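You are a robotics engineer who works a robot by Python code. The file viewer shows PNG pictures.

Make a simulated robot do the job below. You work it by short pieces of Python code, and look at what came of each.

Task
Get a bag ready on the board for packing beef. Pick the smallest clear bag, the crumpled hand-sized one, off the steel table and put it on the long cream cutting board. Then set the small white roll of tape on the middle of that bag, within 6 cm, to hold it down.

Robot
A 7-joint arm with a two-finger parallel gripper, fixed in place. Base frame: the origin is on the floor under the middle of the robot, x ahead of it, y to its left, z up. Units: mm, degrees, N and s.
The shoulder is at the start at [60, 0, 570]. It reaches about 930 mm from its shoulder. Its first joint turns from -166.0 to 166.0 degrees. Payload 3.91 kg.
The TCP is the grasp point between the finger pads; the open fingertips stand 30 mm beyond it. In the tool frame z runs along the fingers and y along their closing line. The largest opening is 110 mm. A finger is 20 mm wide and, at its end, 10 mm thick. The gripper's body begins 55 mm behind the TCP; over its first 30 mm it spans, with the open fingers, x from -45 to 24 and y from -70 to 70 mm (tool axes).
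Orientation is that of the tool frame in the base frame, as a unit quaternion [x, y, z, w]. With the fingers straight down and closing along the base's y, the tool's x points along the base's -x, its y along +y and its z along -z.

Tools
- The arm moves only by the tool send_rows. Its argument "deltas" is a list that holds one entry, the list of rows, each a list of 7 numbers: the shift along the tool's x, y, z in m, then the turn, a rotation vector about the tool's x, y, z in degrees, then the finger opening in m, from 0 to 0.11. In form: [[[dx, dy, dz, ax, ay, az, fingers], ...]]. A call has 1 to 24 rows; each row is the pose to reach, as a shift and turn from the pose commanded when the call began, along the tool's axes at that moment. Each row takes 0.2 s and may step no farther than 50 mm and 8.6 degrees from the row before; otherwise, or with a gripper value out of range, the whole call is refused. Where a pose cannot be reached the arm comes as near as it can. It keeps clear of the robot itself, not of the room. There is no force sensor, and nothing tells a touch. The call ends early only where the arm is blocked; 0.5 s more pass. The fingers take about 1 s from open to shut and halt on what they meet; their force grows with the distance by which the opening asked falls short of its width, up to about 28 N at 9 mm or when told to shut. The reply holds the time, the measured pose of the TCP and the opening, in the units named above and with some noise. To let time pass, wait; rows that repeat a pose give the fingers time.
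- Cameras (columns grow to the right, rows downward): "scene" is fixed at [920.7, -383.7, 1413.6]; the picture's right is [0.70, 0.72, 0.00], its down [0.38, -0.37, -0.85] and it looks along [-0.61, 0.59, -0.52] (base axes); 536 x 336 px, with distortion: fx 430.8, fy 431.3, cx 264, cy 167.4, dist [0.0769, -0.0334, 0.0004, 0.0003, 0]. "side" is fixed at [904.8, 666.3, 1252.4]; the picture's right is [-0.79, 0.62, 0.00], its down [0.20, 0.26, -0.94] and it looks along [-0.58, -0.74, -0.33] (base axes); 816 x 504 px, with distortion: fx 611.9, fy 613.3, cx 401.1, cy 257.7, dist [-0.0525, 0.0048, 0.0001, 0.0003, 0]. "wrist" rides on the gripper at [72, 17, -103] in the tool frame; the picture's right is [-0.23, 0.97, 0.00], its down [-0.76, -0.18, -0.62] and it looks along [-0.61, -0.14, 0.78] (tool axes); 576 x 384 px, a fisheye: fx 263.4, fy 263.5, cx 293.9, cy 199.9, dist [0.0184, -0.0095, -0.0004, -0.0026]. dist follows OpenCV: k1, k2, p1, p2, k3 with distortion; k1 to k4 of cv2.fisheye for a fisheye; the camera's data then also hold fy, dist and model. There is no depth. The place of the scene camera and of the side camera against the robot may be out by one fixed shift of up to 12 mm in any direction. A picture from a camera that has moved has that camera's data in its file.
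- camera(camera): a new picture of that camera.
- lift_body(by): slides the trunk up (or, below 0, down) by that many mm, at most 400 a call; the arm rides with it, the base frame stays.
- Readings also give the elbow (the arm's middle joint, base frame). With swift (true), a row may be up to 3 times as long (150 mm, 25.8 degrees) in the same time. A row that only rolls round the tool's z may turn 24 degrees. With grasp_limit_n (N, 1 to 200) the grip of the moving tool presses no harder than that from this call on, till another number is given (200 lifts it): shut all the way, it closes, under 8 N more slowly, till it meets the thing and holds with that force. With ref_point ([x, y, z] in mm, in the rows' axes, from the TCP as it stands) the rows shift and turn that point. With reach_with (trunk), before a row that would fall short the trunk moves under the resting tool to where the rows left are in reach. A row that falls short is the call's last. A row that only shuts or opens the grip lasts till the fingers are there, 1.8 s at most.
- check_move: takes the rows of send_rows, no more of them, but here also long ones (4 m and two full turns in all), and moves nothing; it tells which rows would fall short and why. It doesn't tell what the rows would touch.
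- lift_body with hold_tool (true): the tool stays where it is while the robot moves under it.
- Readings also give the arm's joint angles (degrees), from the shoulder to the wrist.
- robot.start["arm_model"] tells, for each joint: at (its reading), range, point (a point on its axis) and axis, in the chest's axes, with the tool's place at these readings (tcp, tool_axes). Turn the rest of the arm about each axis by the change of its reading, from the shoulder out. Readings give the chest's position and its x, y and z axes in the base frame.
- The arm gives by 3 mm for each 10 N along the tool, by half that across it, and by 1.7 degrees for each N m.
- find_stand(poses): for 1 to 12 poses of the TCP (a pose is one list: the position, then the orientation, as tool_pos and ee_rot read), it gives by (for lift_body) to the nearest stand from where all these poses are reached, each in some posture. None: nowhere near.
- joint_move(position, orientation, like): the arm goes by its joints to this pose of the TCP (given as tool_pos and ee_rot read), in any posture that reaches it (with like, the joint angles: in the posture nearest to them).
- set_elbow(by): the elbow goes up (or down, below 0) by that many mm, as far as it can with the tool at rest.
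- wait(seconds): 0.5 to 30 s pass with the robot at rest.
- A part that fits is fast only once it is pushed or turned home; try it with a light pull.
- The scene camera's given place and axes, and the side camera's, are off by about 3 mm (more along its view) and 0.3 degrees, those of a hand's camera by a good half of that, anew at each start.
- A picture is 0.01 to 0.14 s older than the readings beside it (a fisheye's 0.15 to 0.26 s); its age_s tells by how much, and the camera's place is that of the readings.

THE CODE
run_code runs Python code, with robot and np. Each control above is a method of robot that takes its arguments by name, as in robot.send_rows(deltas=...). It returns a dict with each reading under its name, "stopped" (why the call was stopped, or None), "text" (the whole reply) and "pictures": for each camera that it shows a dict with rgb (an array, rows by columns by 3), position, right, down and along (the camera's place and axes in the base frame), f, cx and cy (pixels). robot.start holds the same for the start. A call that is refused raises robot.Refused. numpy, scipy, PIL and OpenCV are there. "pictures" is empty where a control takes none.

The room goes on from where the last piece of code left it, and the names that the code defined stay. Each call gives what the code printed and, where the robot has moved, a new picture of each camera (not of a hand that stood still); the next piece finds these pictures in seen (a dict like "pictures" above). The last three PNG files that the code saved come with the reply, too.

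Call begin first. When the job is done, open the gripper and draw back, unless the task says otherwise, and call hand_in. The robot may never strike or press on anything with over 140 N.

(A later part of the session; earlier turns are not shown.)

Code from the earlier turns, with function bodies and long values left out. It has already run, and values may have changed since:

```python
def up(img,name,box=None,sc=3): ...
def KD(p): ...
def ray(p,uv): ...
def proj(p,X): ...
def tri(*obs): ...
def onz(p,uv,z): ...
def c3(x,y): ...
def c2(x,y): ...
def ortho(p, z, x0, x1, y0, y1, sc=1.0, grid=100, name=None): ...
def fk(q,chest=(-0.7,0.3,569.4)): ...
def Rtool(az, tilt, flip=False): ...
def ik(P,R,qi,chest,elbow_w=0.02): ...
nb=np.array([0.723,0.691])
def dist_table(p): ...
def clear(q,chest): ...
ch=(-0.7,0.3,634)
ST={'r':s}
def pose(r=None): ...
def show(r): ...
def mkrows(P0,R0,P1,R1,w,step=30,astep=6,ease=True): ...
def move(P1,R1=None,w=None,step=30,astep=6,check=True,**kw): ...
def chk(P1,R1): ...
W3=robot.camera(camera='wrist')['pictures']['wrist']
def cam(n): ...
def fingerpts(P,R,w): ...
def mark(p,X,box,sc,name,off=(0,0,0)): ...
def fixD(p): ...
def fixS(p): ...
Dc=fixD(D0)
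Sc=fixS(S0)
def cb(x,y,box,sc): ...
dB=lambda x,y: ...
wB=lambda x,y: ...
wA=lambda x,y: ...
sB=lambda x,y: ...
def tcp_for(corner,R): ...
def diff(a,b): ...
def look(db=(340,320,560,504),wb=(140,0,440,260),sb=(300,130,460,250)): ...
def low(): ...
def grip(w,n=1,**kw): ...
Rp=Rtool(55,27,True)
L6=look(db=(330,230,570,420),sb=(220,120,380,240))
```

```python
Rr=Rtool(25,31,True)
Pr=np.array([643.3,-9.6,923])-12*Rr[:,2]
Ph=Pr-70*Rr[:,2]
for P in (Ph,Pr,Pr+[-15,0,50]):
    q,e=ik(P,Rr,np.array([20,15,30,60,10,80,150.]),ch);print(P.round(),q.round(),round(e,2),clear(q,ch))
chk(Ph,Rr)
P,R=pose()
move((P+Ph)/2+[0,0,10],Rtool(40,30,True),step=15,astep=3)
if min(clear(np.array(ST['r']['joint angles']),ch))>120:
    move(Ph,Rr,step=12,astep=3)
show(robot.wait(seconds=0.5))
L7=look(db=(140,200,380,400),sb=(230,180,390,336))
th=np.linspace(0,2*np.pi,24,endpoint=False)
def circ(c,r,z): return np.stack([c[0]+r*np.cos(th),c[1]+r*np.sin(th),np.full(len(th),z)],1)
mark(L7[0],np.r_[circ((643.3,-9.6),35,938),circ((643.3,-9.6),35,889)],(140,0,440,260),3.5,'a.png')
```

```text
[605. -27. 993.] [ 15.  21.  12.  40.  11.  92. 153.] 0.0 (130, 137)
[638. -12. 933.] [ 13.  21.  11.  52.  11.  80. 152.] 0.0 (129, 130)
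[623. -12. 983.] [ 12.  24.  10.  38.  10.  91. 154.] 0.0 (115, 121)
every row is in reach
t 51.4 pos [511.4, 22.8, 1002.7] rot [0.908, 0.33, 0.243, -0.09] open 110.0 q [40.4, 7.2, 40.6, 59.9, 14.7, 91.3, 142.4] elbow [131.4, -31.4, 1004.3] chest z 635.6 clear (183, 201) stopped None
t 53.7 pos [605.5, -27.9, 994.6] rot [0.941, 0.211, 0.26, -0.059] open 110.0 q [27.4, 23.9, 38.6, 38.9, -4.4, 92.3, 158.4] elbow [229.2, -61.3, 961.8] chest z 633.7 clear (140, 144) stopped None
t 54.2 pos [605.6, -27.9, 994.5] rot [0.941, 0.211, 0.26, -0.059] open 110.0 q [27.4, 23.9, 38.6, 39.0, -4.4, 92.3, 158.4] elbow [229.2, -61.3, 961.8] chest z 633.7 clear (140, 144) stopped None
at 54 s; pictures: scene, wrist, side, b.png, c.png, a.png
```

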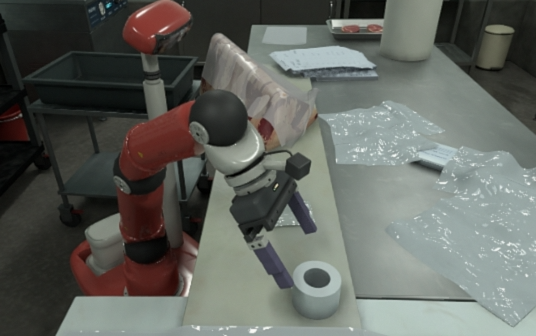

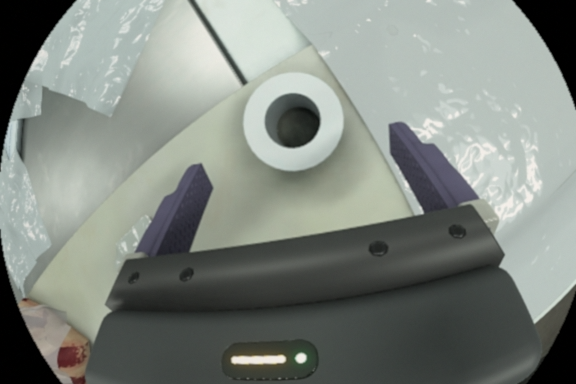

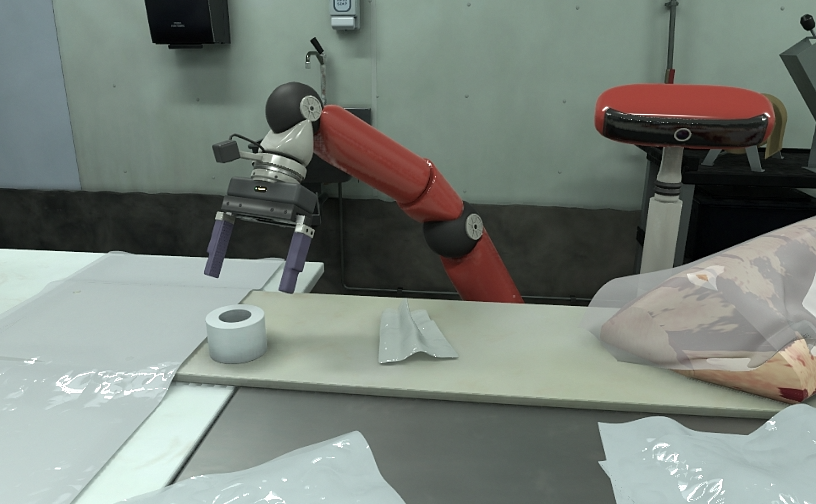

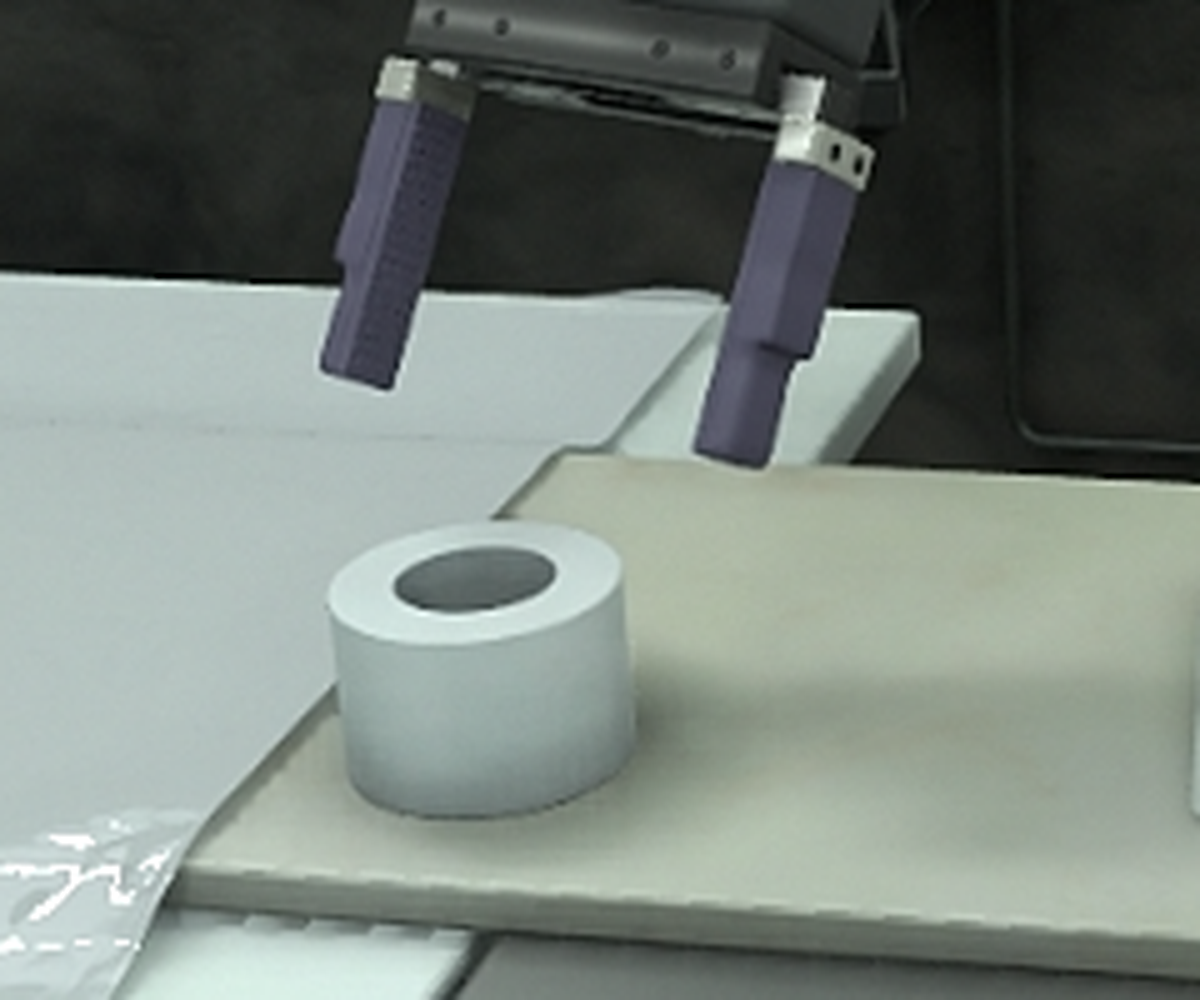

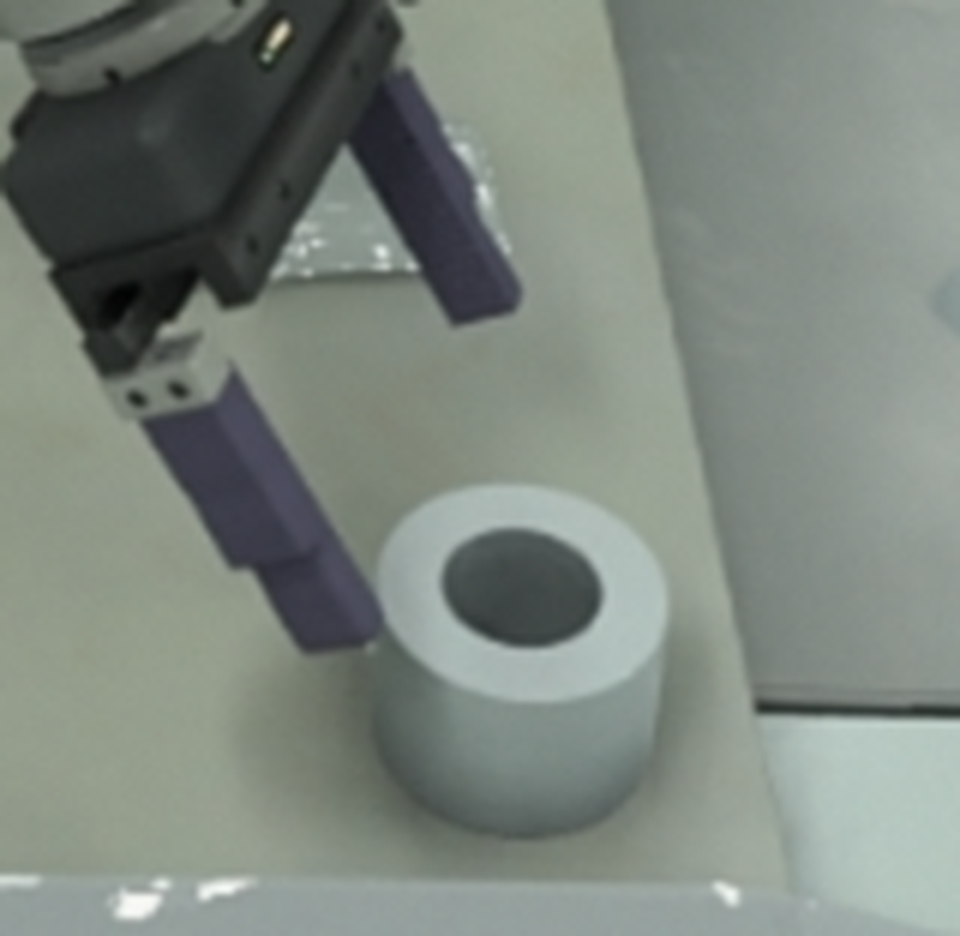

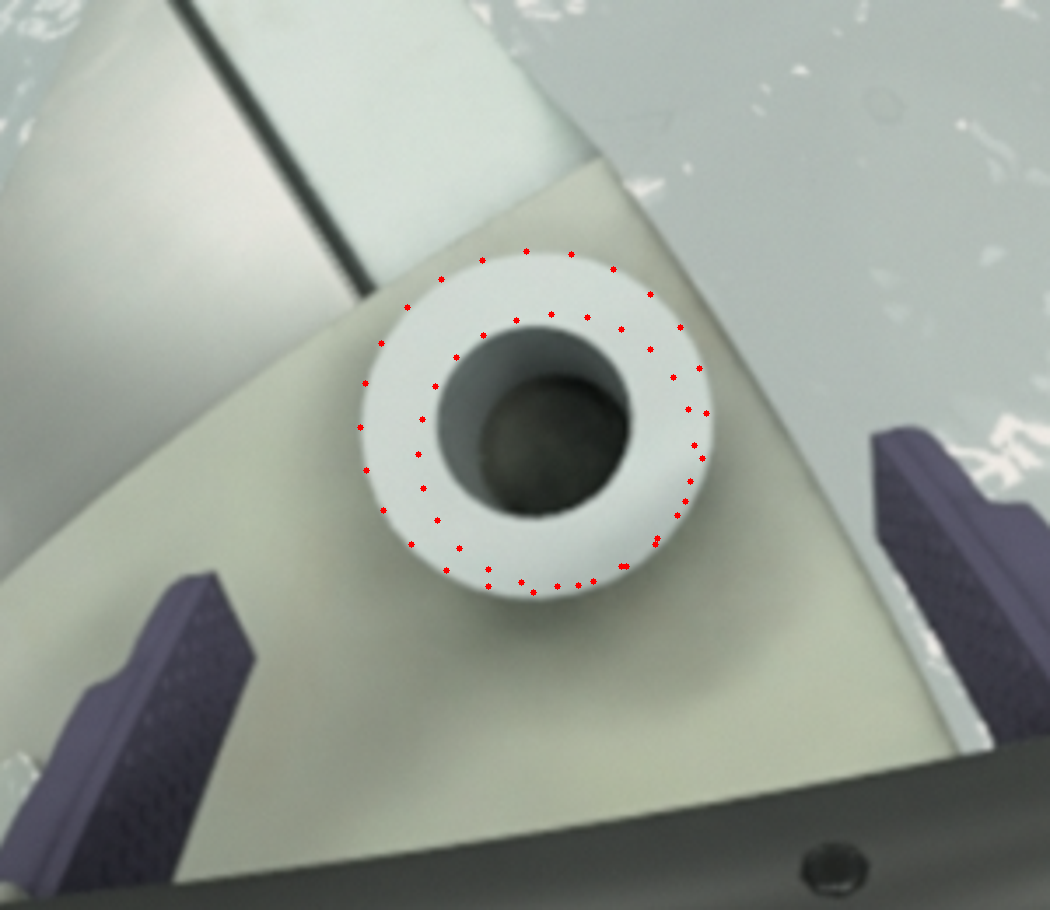

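```python
c=onz(L7[0],cb(537,426,(140,0),3.5),938);print(c)
Pr=np.array([c[0],c[1],924])-12*Rr[:,2]
move(Pr,Rr,step=6,astep=2)
show(robot.wait(seconds=0.5));print(Pr,low())
L8=look(db=(140,220,380,400),sb=(230,200,390,336))
```

```text
[641.8 -11.6 938. ]
t 57.5 pos [636.2, -12.9, 935.1] rot [0.94, 0.211, 0.26, -0.059] open 110.0 q [28.6, 22.7, 37.8, 52.6, -2.8, 79.8, 158.0] elbow [222.1, -61.5, 969.8] chest z 633.7 clear (145, 137) stopped None
t 58.0 pos [636.2, -13.1, 935.0] rot [0.941, 0.211, 0.26, -0.059] open 110.0 q [28.6, 22.7, 37.8, 52.6, -2.8, 79.8, 158.0] elbow [222.1, -61.5, 969.8] chest z 633.7 clear (145, 137) stopped None
[636.19860379 -14.21197395 934.28600761] [642.4 -10.1 904.1]
at 58 s; pictures: scene, wrist, side, a.png, b.png, c.png
```

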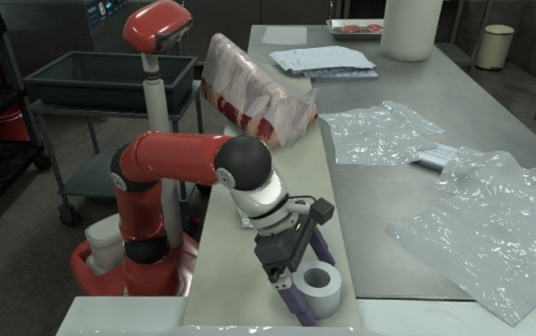

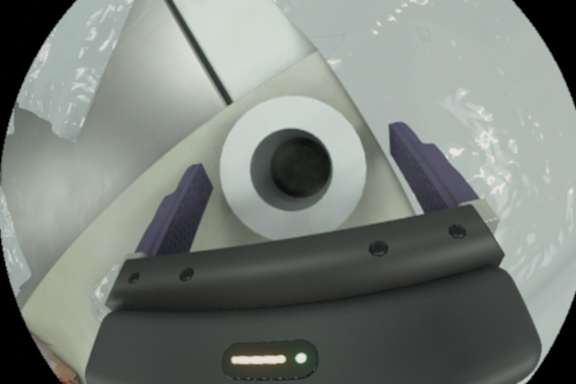

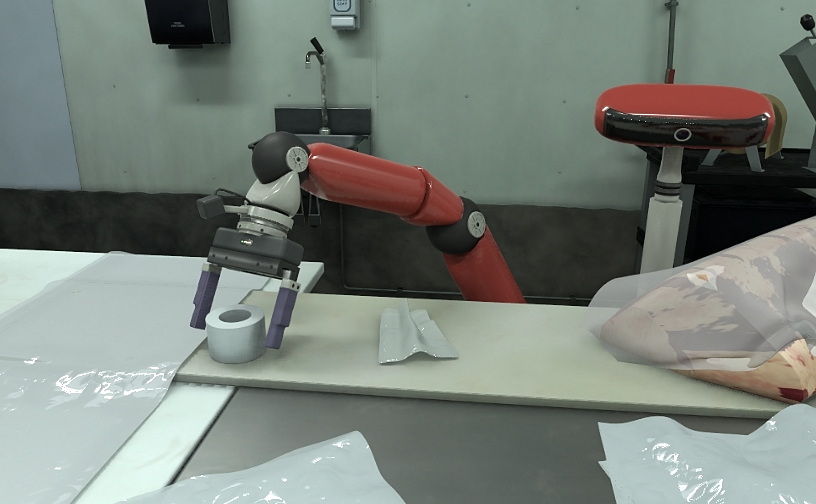

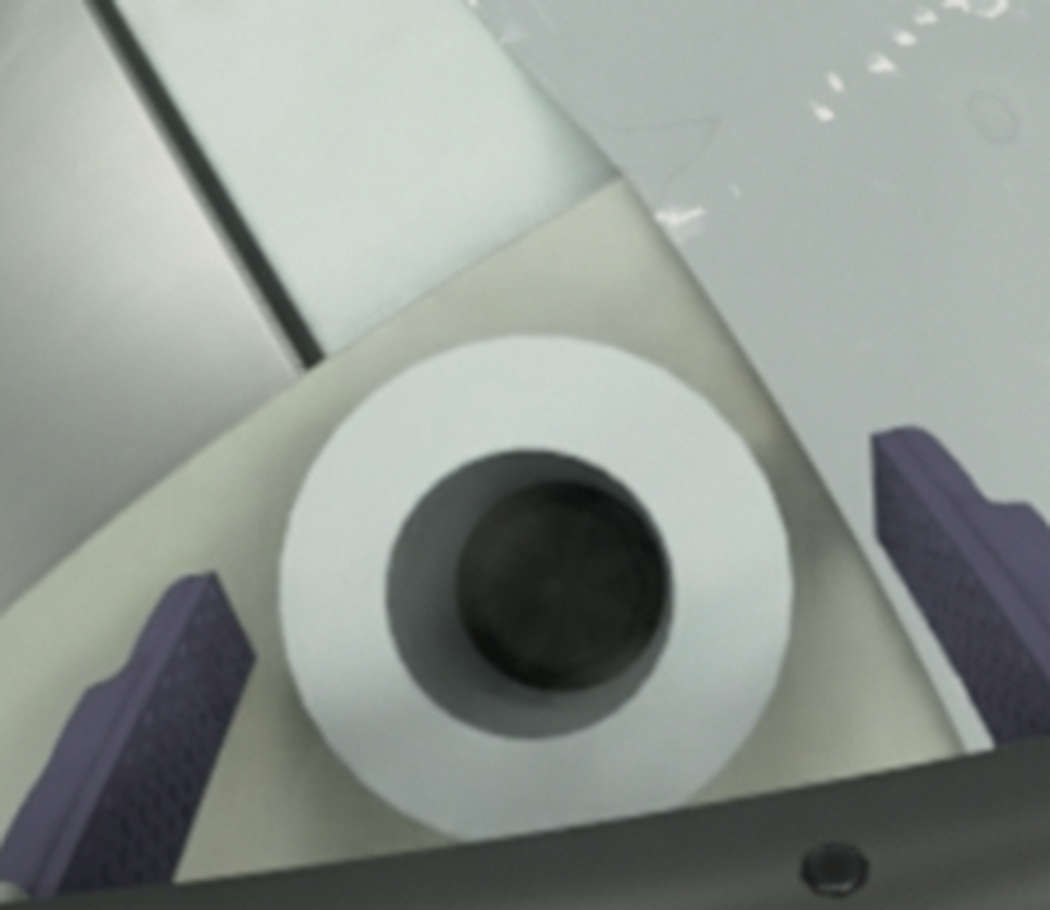

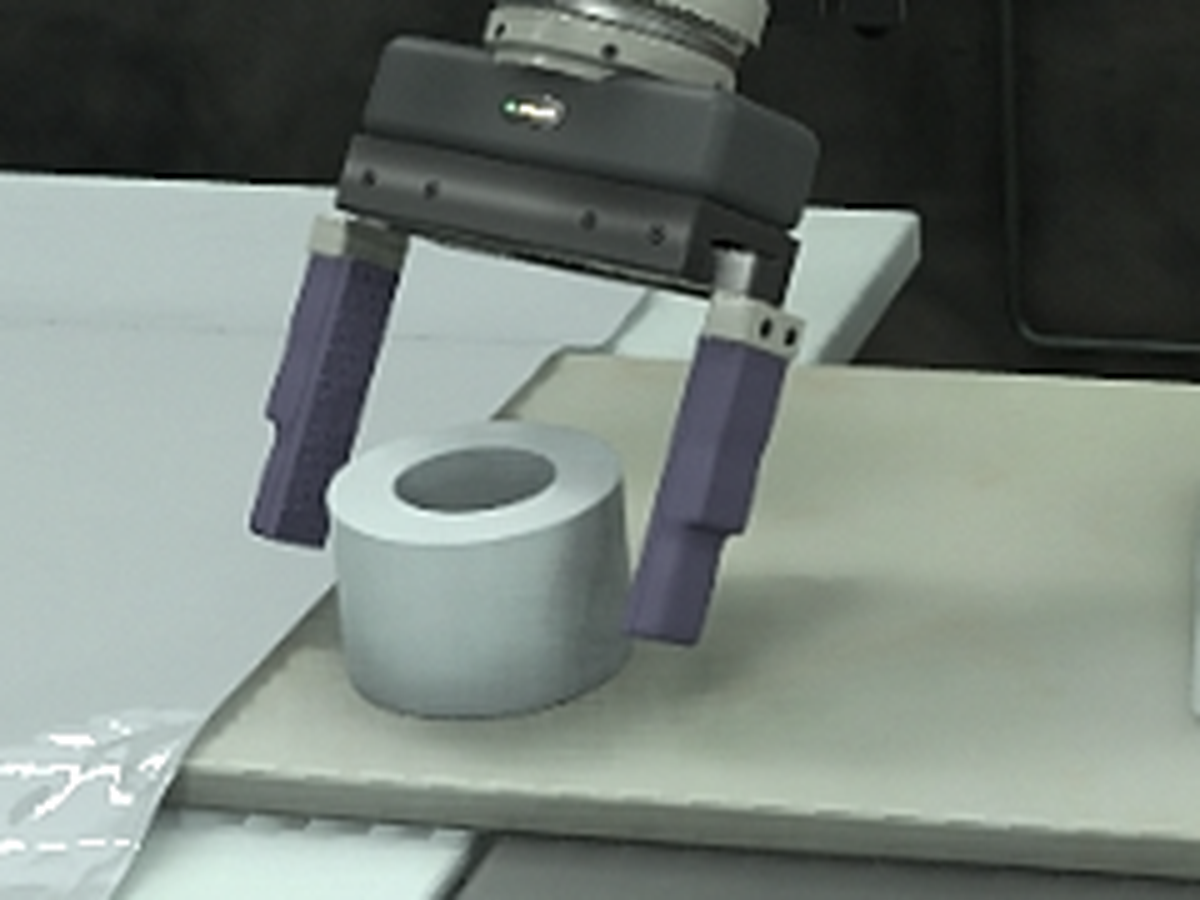

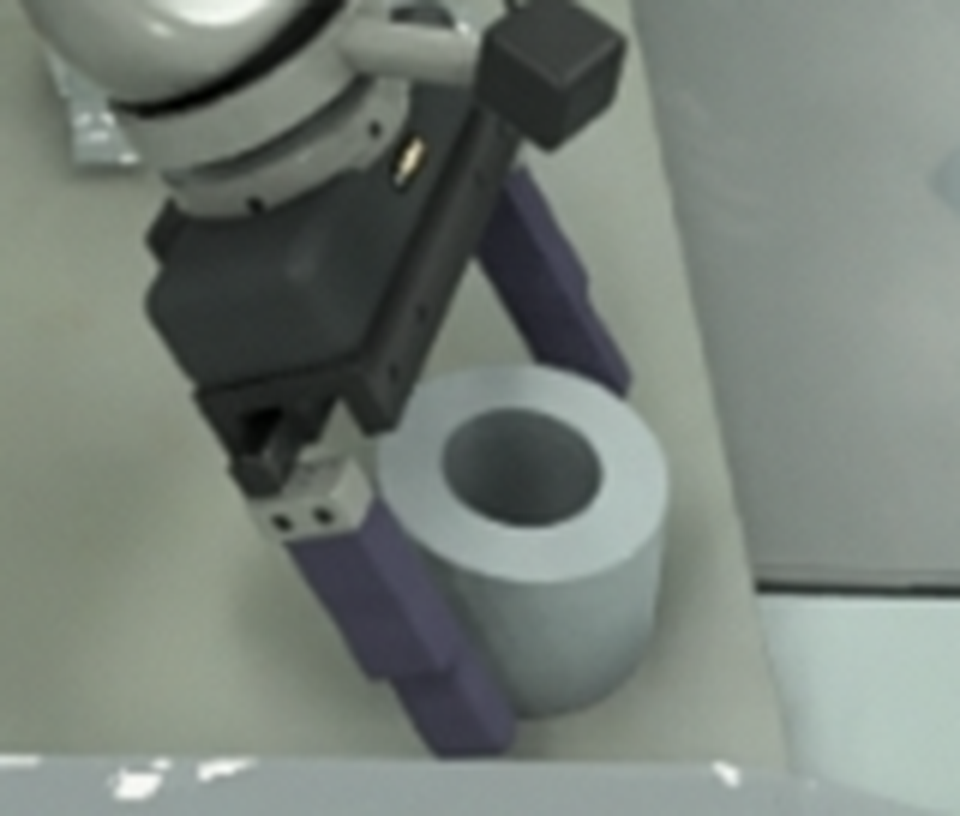

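```python
grip(0.078,n=1)
grip(0.055,n=2,grasp_limit_n=22)
Pgr,Rgr=pose()
move(Pgr+[-5,0,25],Rr,step=4,astep=1)
move(Pgr+[-30,5,55],Rr,step=8,astep=1)
show(robot.wait(seconds=0.5))
L9=look(db=(160,200,400,380),sb=(230,170,390,306))
```

```text
t 59.2 pos [636.3, -13.3, 935.1] rot [0.941, 0.205, 0.262, -0.058] open 78.0 q [28.9, 22.4, 37.8, 53.1, -2.4, 79.1, 158.3] elbow [219.9, -62.9, 967.7] chest z 633.7 clear (147, 139) stopped None
t 60.4 pos [635.6, -15.1, 934.3] rot [0.941, 0.206, 0.263, -0.057] open 71.6 q [28.9, 22.3, 37.7, 53.4, -2.5, 79.0, 158.2] elbow [219.5, -61.2, 970.2] chest z 633.7 clear (147, 138) stopped None
t 62.1 pos [630.8, -14.7, 959.0] rot [0.94, 0.21, 0.261, -0.057] open 71.6 q [26.5, 23.8, 37.1, 46.3, -3.6, 84.7, 158.6] elbow [228.8, -59.5, 964.8] chest z 633.7 clear (139, 136) stopped None
t 63.5 pos [606.3, -9.0, 989.8] rot [0.94, 0.21, 0.261, -0.057] open 71.6 q [26.0, 22.0, 36.9, 42.7, -3.0, 89.5, 159.3] elbow [223.7, -53.0, 974.5] chest z 633.7 clear (141, 146) stopped None
t 64.0 pos [606.5, -9.5, 989.2] rot [0.94, 0.21, 0.261, -0.057] open 71.6 q [26.0, 22.0, 36.9, 42.8, -3.0, 89.5, 159.4] elbow [220.3, -52.4, 969.8] chest z 633.7 clear (141, 146) stopped None
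at 64 s; pictures: scene, wrist, side, a.png, b.png, c.png
```

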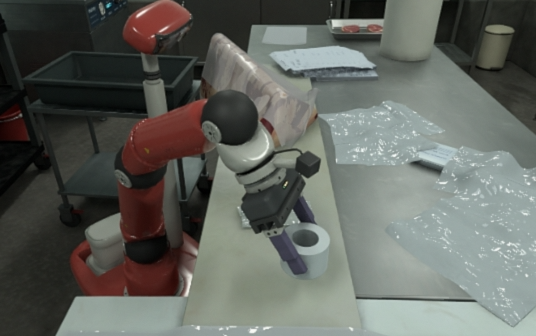

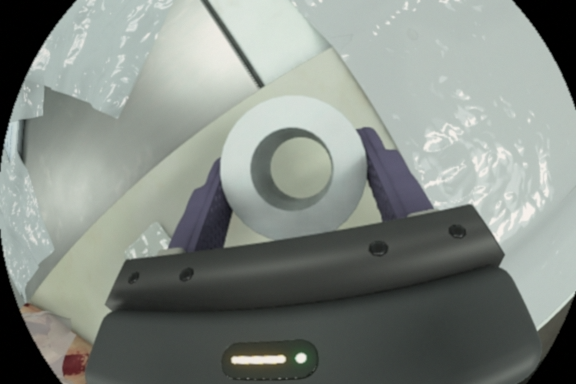

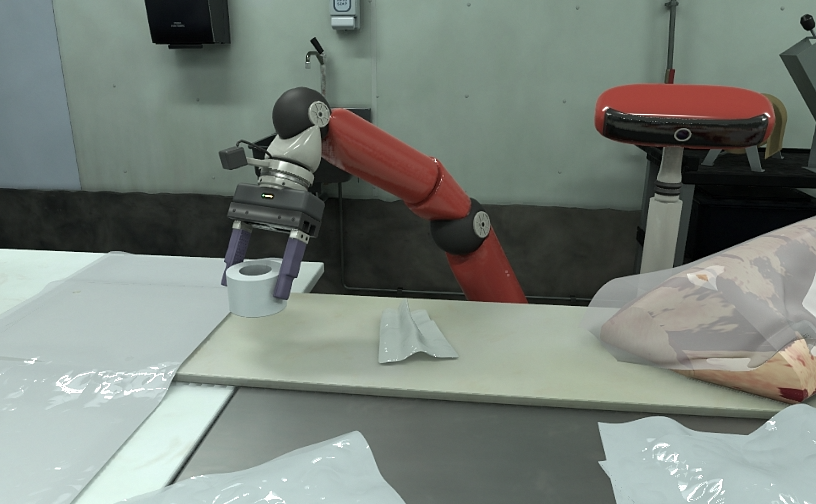

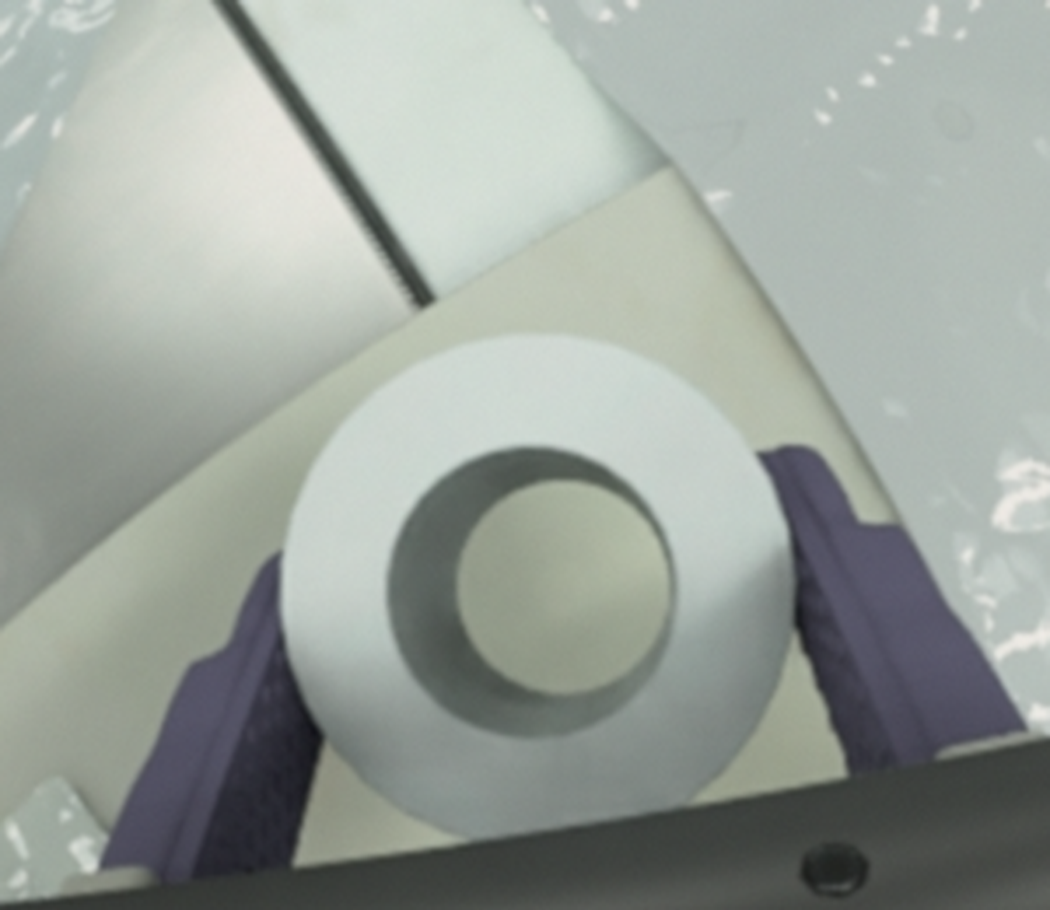

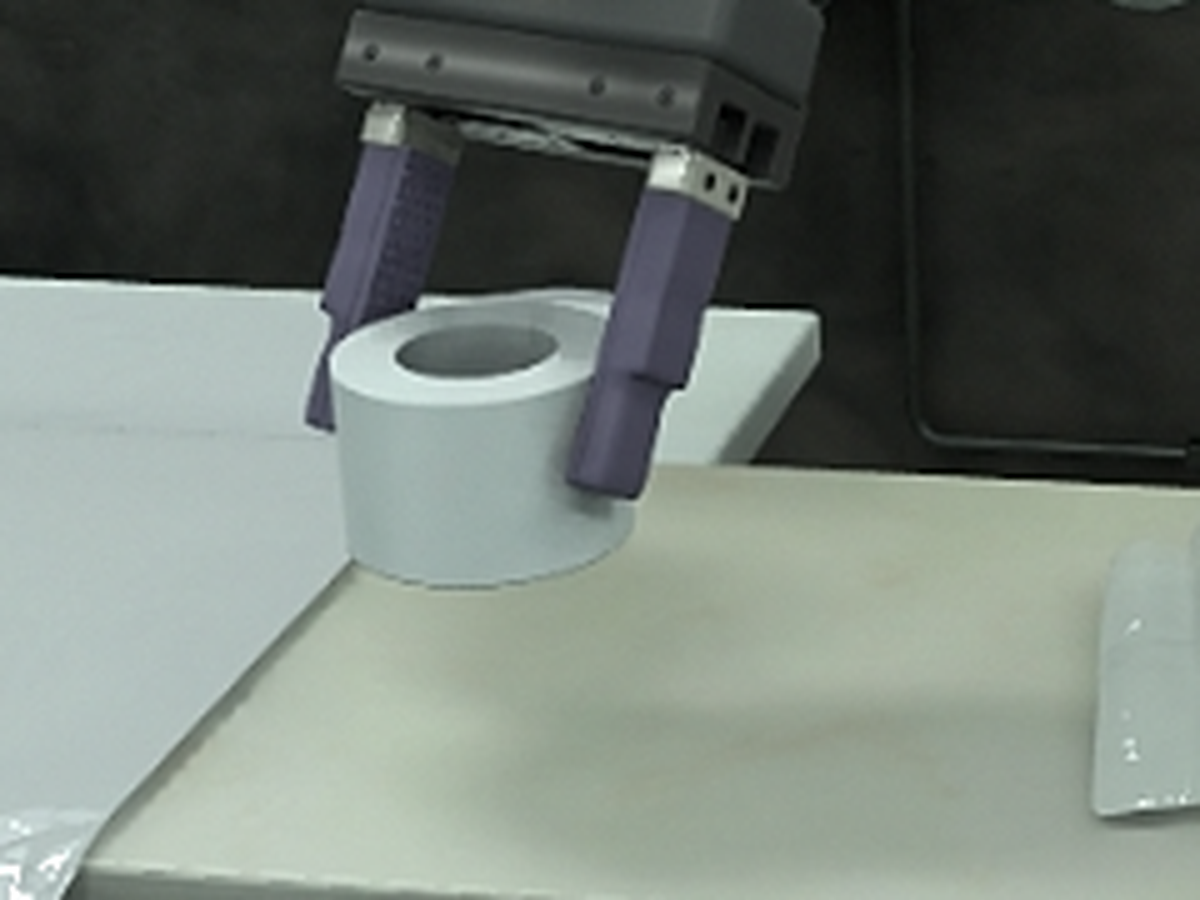

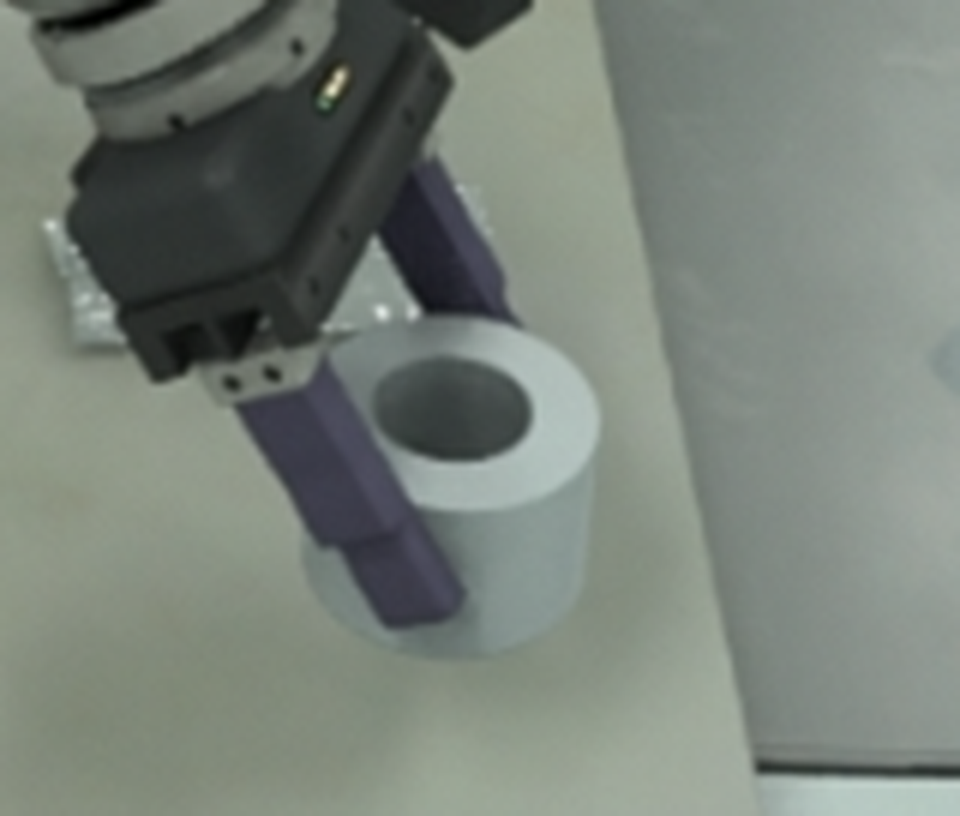

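```python
rb=Rgr.T@(np.array([641.8,-11.8,888.5])-Pgr);print(rb)
Rq=Rtool(50,31,True)
def tcp_roll(b,R=Rq): return np.array(b,float)-R@rb
def rollb():
    P,R=pose();return (P+R@rb).round(1)
tgt=np.array([450,104.])
move(tcp_roll([*tgt,945]),Rq,step=12,astep=2)
move(tcp_roll([*tgt,920]),Rq,step=5,astep=2)
show(robot.wait(seconds=0.5));print(rollb())
L10=look(db=(310,220,530,390),sb=(200,130,360,260))
```

```text
[-17.74044895  -0.4594074   42.80228284]
t 67.6 pos [444.7, 98.2, 991.8] rot [0.874, 0.406, 0.24, -0.116] open 55.7 q [44.4, -6.4, 40.6, 73.9, 28.7, 90.9, 132.4] elbow [70.2, 24.9, 1011.3] chest z 634.7 clear (191, 207) stopped None
t 69.2 pos [446.0, 99.1, 966.3] rot [0.873, 0.406, 0.244, -0.113] open 55.7 q [44.3, -8.9, 38.7, 80.8, 30.8, 86.9, 128.6] elbow [56.0, 38.2, 1010.7] chest z 634.7 clear (192, 199) stopped None
t 69.7 pos [445.9, 99.2, 966.4] rot [0.873, 0.406, 0.244, -0.113] open 55.7 q [44.3, -8.9, 38.7, 80.8, 30.8, 86.9, 128.6] elbow [56.0, 38.2, 1010.7] chest z 634.7 clear (192, 199) stopped None
[450.1 104.8 920.6]
at 70 s; pictures: scene, wrist, side, a.png, b.png, c.png
```

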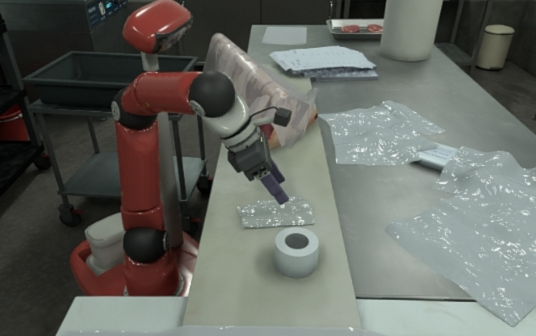

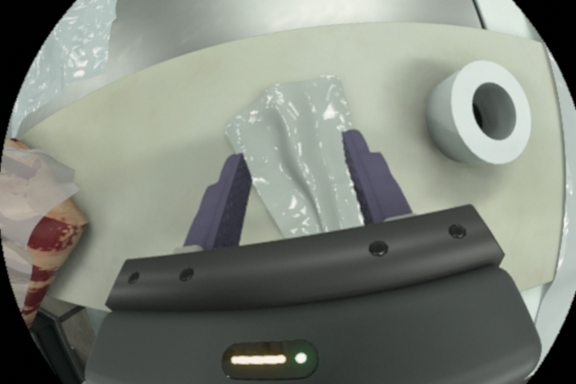

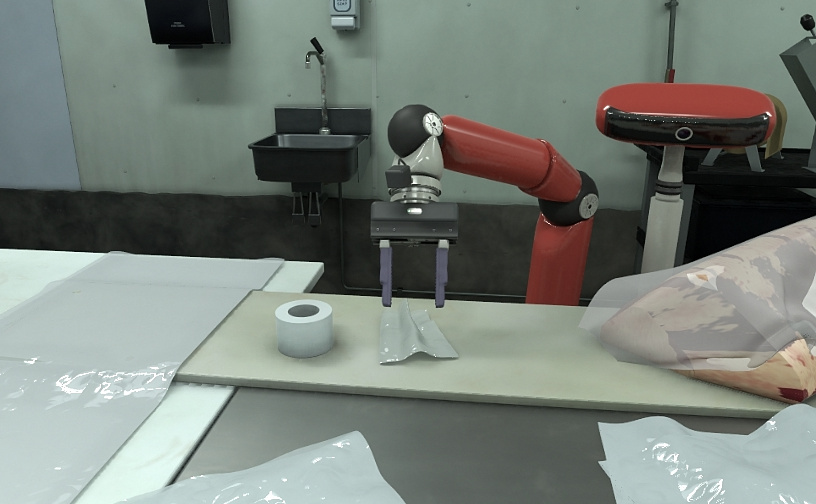

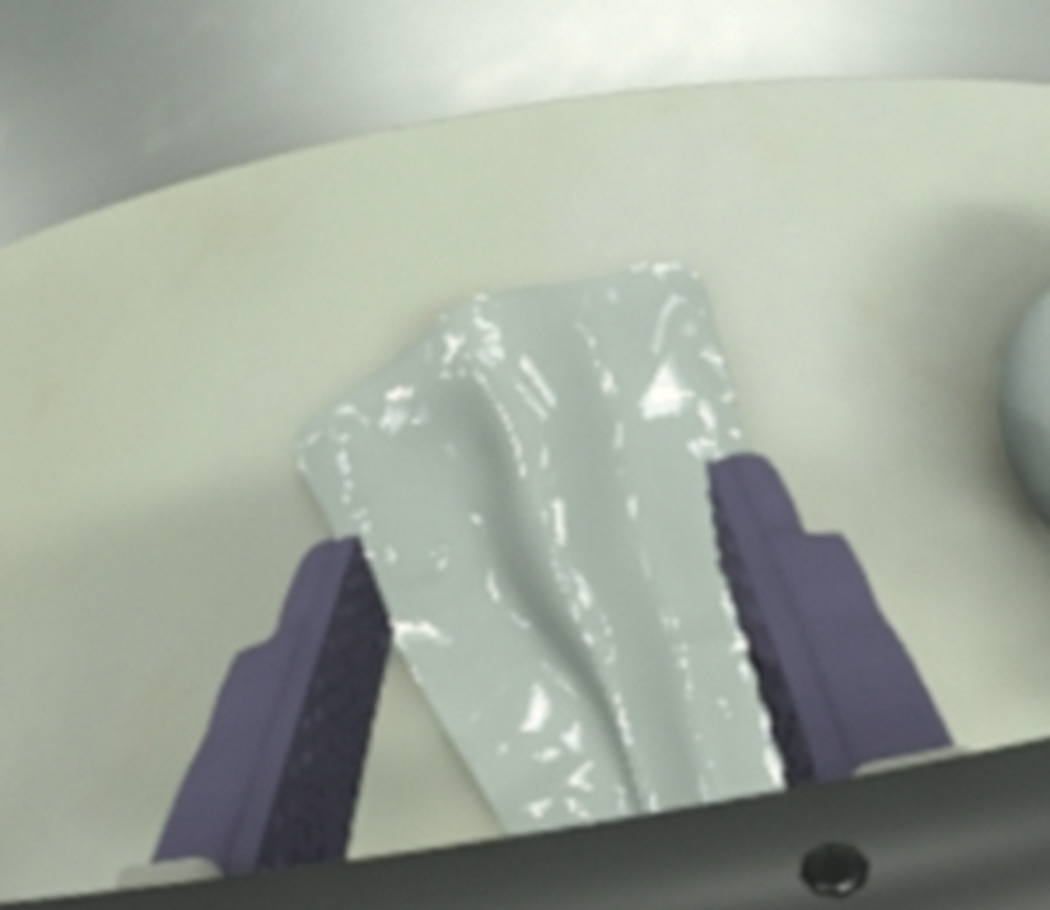

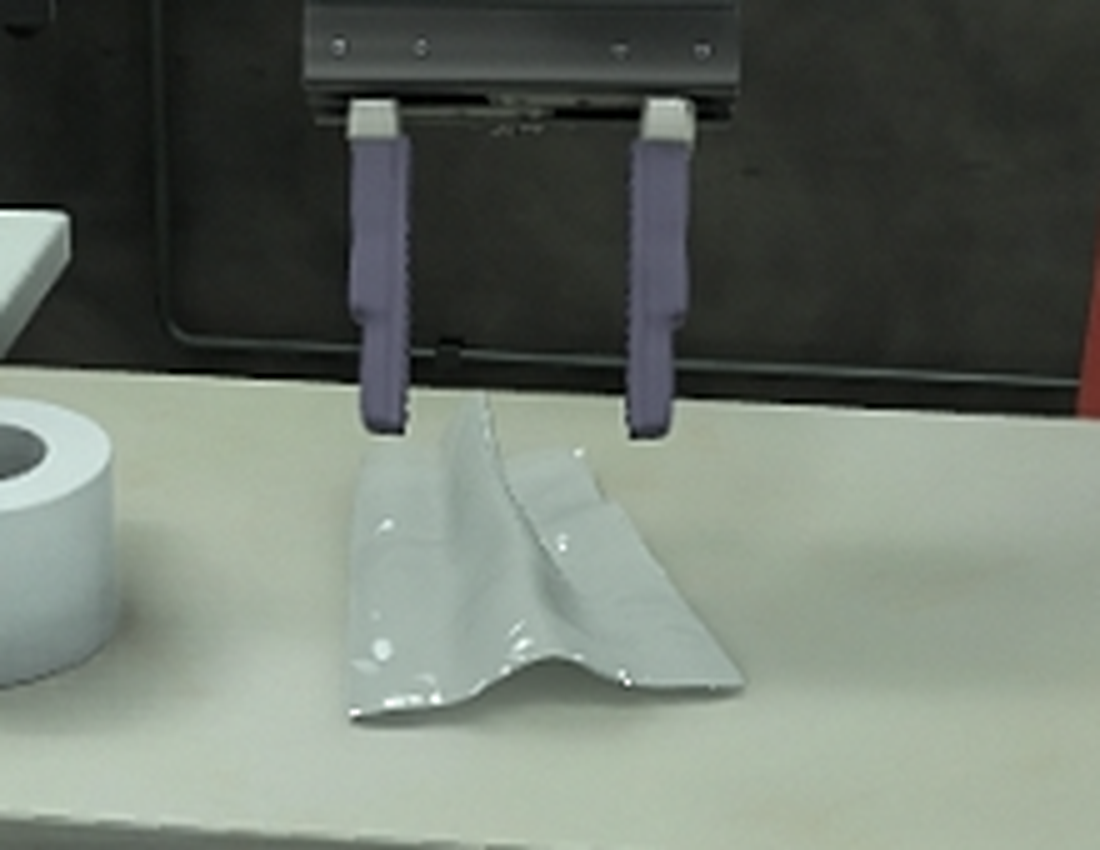

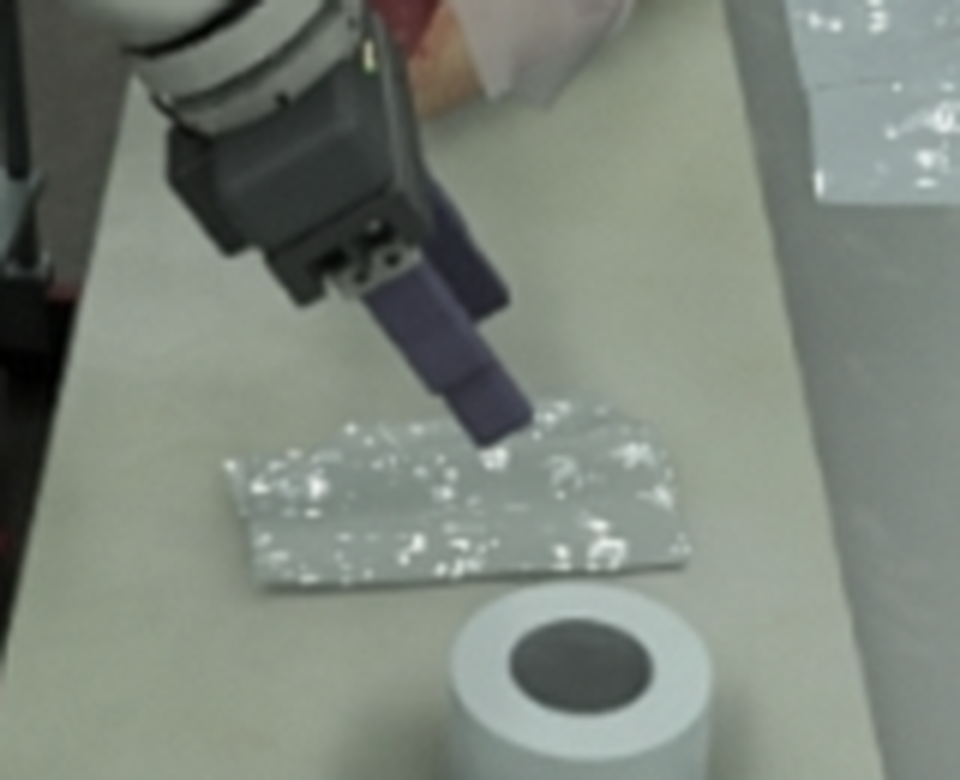

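```python
c3d=tri((L10[1],(304.5,310.5)),(L10[2],cb(581,666,(200,130),6)),(L10[0],(493,110)));print(c3d)
c=c3d[0]
for az in (20,35,50):
  for tilt in (15,20,25):
    R_=Rtool(az,tilt,True);P_=np.array([c[0],c[1],915])-15*R_[:,2]
    for P in (P_,P_-60*R_[:,2],P_+[0,0,35]):
        q,e=ik(P,R_,np.array([30,15,35,60,10,80,150.]),ch);print(az,tilt,P.round(),q.round(),round(e,2),clear(q,ch))
P,R=pose()
move(P+[0,0,25],R,w=0.11,step=8,grasp_limit_n=200)
```

```text
(array([567. ,  30.9, 936.8]), [1.0, 0.9, 0.8])
20 15 [563.  30. 929.] [ 10.  16.  18.  56.  -1.  94. 166.] 0.0 (137, 142)
20 15 [549.  24. 987.] [  7.  21.  15.  38.  -2. 107. 166.] 0.0 (116, 126)
20 15 [563.  30. 964.] [  6.  20.  14.  44.  -2. 102. 166.] 0.0 (117, 126)
20 20 [562.  29. 929.] [ 16.  13.  22.  63.   0.  86. 165.] 0.0 (154, 155)
20 20 [543.  22. 985.] [ 14.  14.  21.  49.  -0.  98. 165.] 0.0 (146, 159)
20 20 [562.  29. 964.] [ 11.  16.  19.  52.  -0.  94. 166.] 0.0 (140, 149)
20 25 [561.  29. 929.] [ 22.   9.  27.  68.   3.  79. 164.] 0.0 (168, 165)
20 25 [537.  20. 983.] [ 22.   9.  27.  58.   3.  89. 164.] 0.0 (168, 180)
20 25 [561.  29. 964.] [ 17.  12.  24.  59.   2.  86. 165.] 0.0 (158, 166)
35 15 [564.  29. 929.] [ 11.  18.  18.  54.   2.  96. 150.] 0.0 (134, 138)
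35 15 [551.  20. 987.] [  8.  23.  15.  34.   2. 110. 151.] 0.0 (108, 116)
35 15 [564.  29. 964.] [  8.  22.  15.  41.   2. 105. 151.] 0.0 (113, 121)
35 20 [563.  28. 929.] [ 17.  14.  21.  60.   5.  89. 149.] 0.0 (151, 152)
35 20 [546.  16. 985.] [ 15.  17.  19.  46.   5. 101. 150.] 0.0 (140, 151)
35 20 [563.  28. 964.] [ 13.  18.  18.  49.   5.  97. 150.] 0.0 (135, 144)
35 25 [562.  27. 929.] [ 22.  11.  25.  66.   9.  83. 147.] 0.0 (164, 162)
35 25 [541.  13. 983.] [ 22.  12.  24.  54.   9.  93. 148.] 0.0 (162, 174)
35 25 [562.  27. 964.] [ 18.  14.  22.  56.   8.  90. 149.] 0.0 (153, 161)
50 15 [565.  28. 929.] [ 11.  20.  17.  51.   5.  99. 135.] 0.0 (127, 131)
50 15 [555.  16. 987.] [ 11.  27.  22.  28.  -0. 115. 138.] 2.0 (97, 101)
50 15 [565.  28. 964.] [  8.  25.  14.  36.   5. 109. 137.] 0.0 (102, 108)
50 20 [564.  27. 929.] [ 16.  17.  20.  56.   9.  94. 134.] 0.0 (143, 145)
50 20 [551.  11. 985.] [ 14.  21.  17.  39.   9. 107. 135.] 0.0 (125, 133)
50 20 [564.  27. 964.] [ 12.  21.  17.  44.   9. 102. 136.] 0.0 (125, 132)
50 25 [563.  26. 929.] [ 21.  14.  22.  61.  13.  89. 132.] 0.0 (156, 155)
50 25 [547.   7. 983.] [ 20.  17.  21.  48.  14. 100. 133.] 0.0 (149, 159)
50 25 [563.  26. 964.] [ 17.  18.  20.  50.  13.  96. 134.] 0.0 (143, 150)
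t 70.8 pos [447.3, 100.3, 992.6] rot [0.873, 0.407, 0.244, -0.112] open 109.9 q [43.8, -6.5, 40.1, 74.3, 28.5, 90.2, 132.3] elbow [67.2, 25.2, 1007.4] chest z 634.7 clear (191, 207) stopped None
at 71 s; pictures: scene, wrist, side
```

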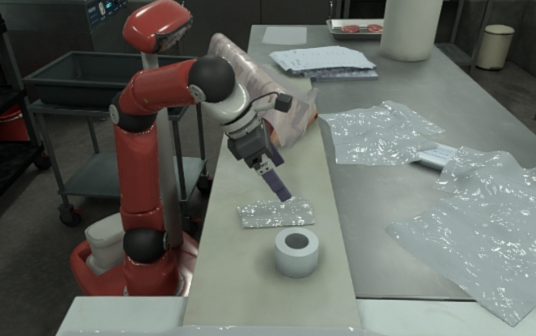

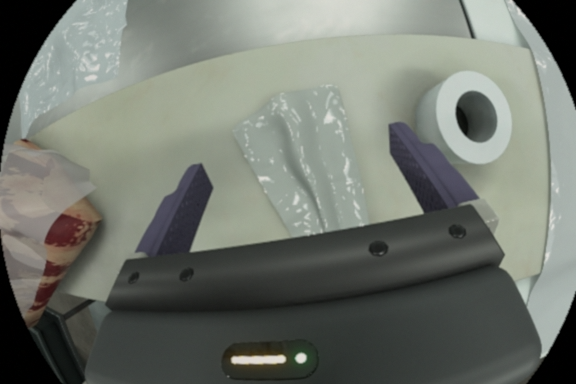

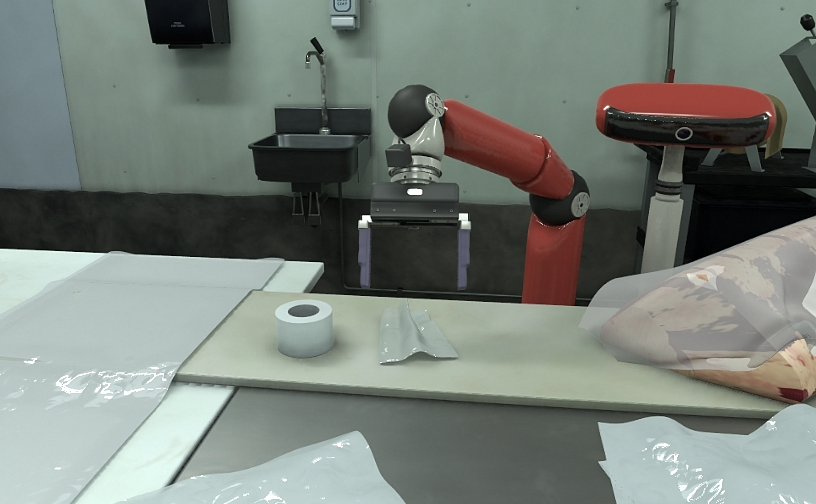

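```python
R2=Rtool(40,18,True)
P2=np.array([567,30.5,919])-12*R2[:,2]
move(P2-62*R2[:,2],R2,step=12,astep=2)
show(robot.wait(seconds=0.5))
L11=look(db=(220,200,460,380),sb=(220,160,380,296))
mark(L11[0],np.r_[circ((567,30.5),35.8,938)],(140,0,440,260),3.5,'a.png')
```

```text
t 73.5 pos [550.5, 13.1, 989.1] rot [0.928, 0.337, 0.147, -0.053] open 109.9 q [23.9, 22.5, 41.8, 39.7, -7.1, 106.5, 150.6] elbow [227.3, -44.8, 970.9] chest z 635.7 clear (136, 143) stopped None
t 74.0 pos [549.9, 15.1, 989.0] rot [0.928, 0.338, 0.147, -0.053] open 109.9 q [23.9, 22.5, 41.9, 39.6, -7.1, 106.5, 150.6] elbow [225.3, -43.0, 970.2] chest z 635.7 clear (136, 143) stopped None
at 74 s; pictures: scene, wrist, side, b.png, c.png, a.png
```

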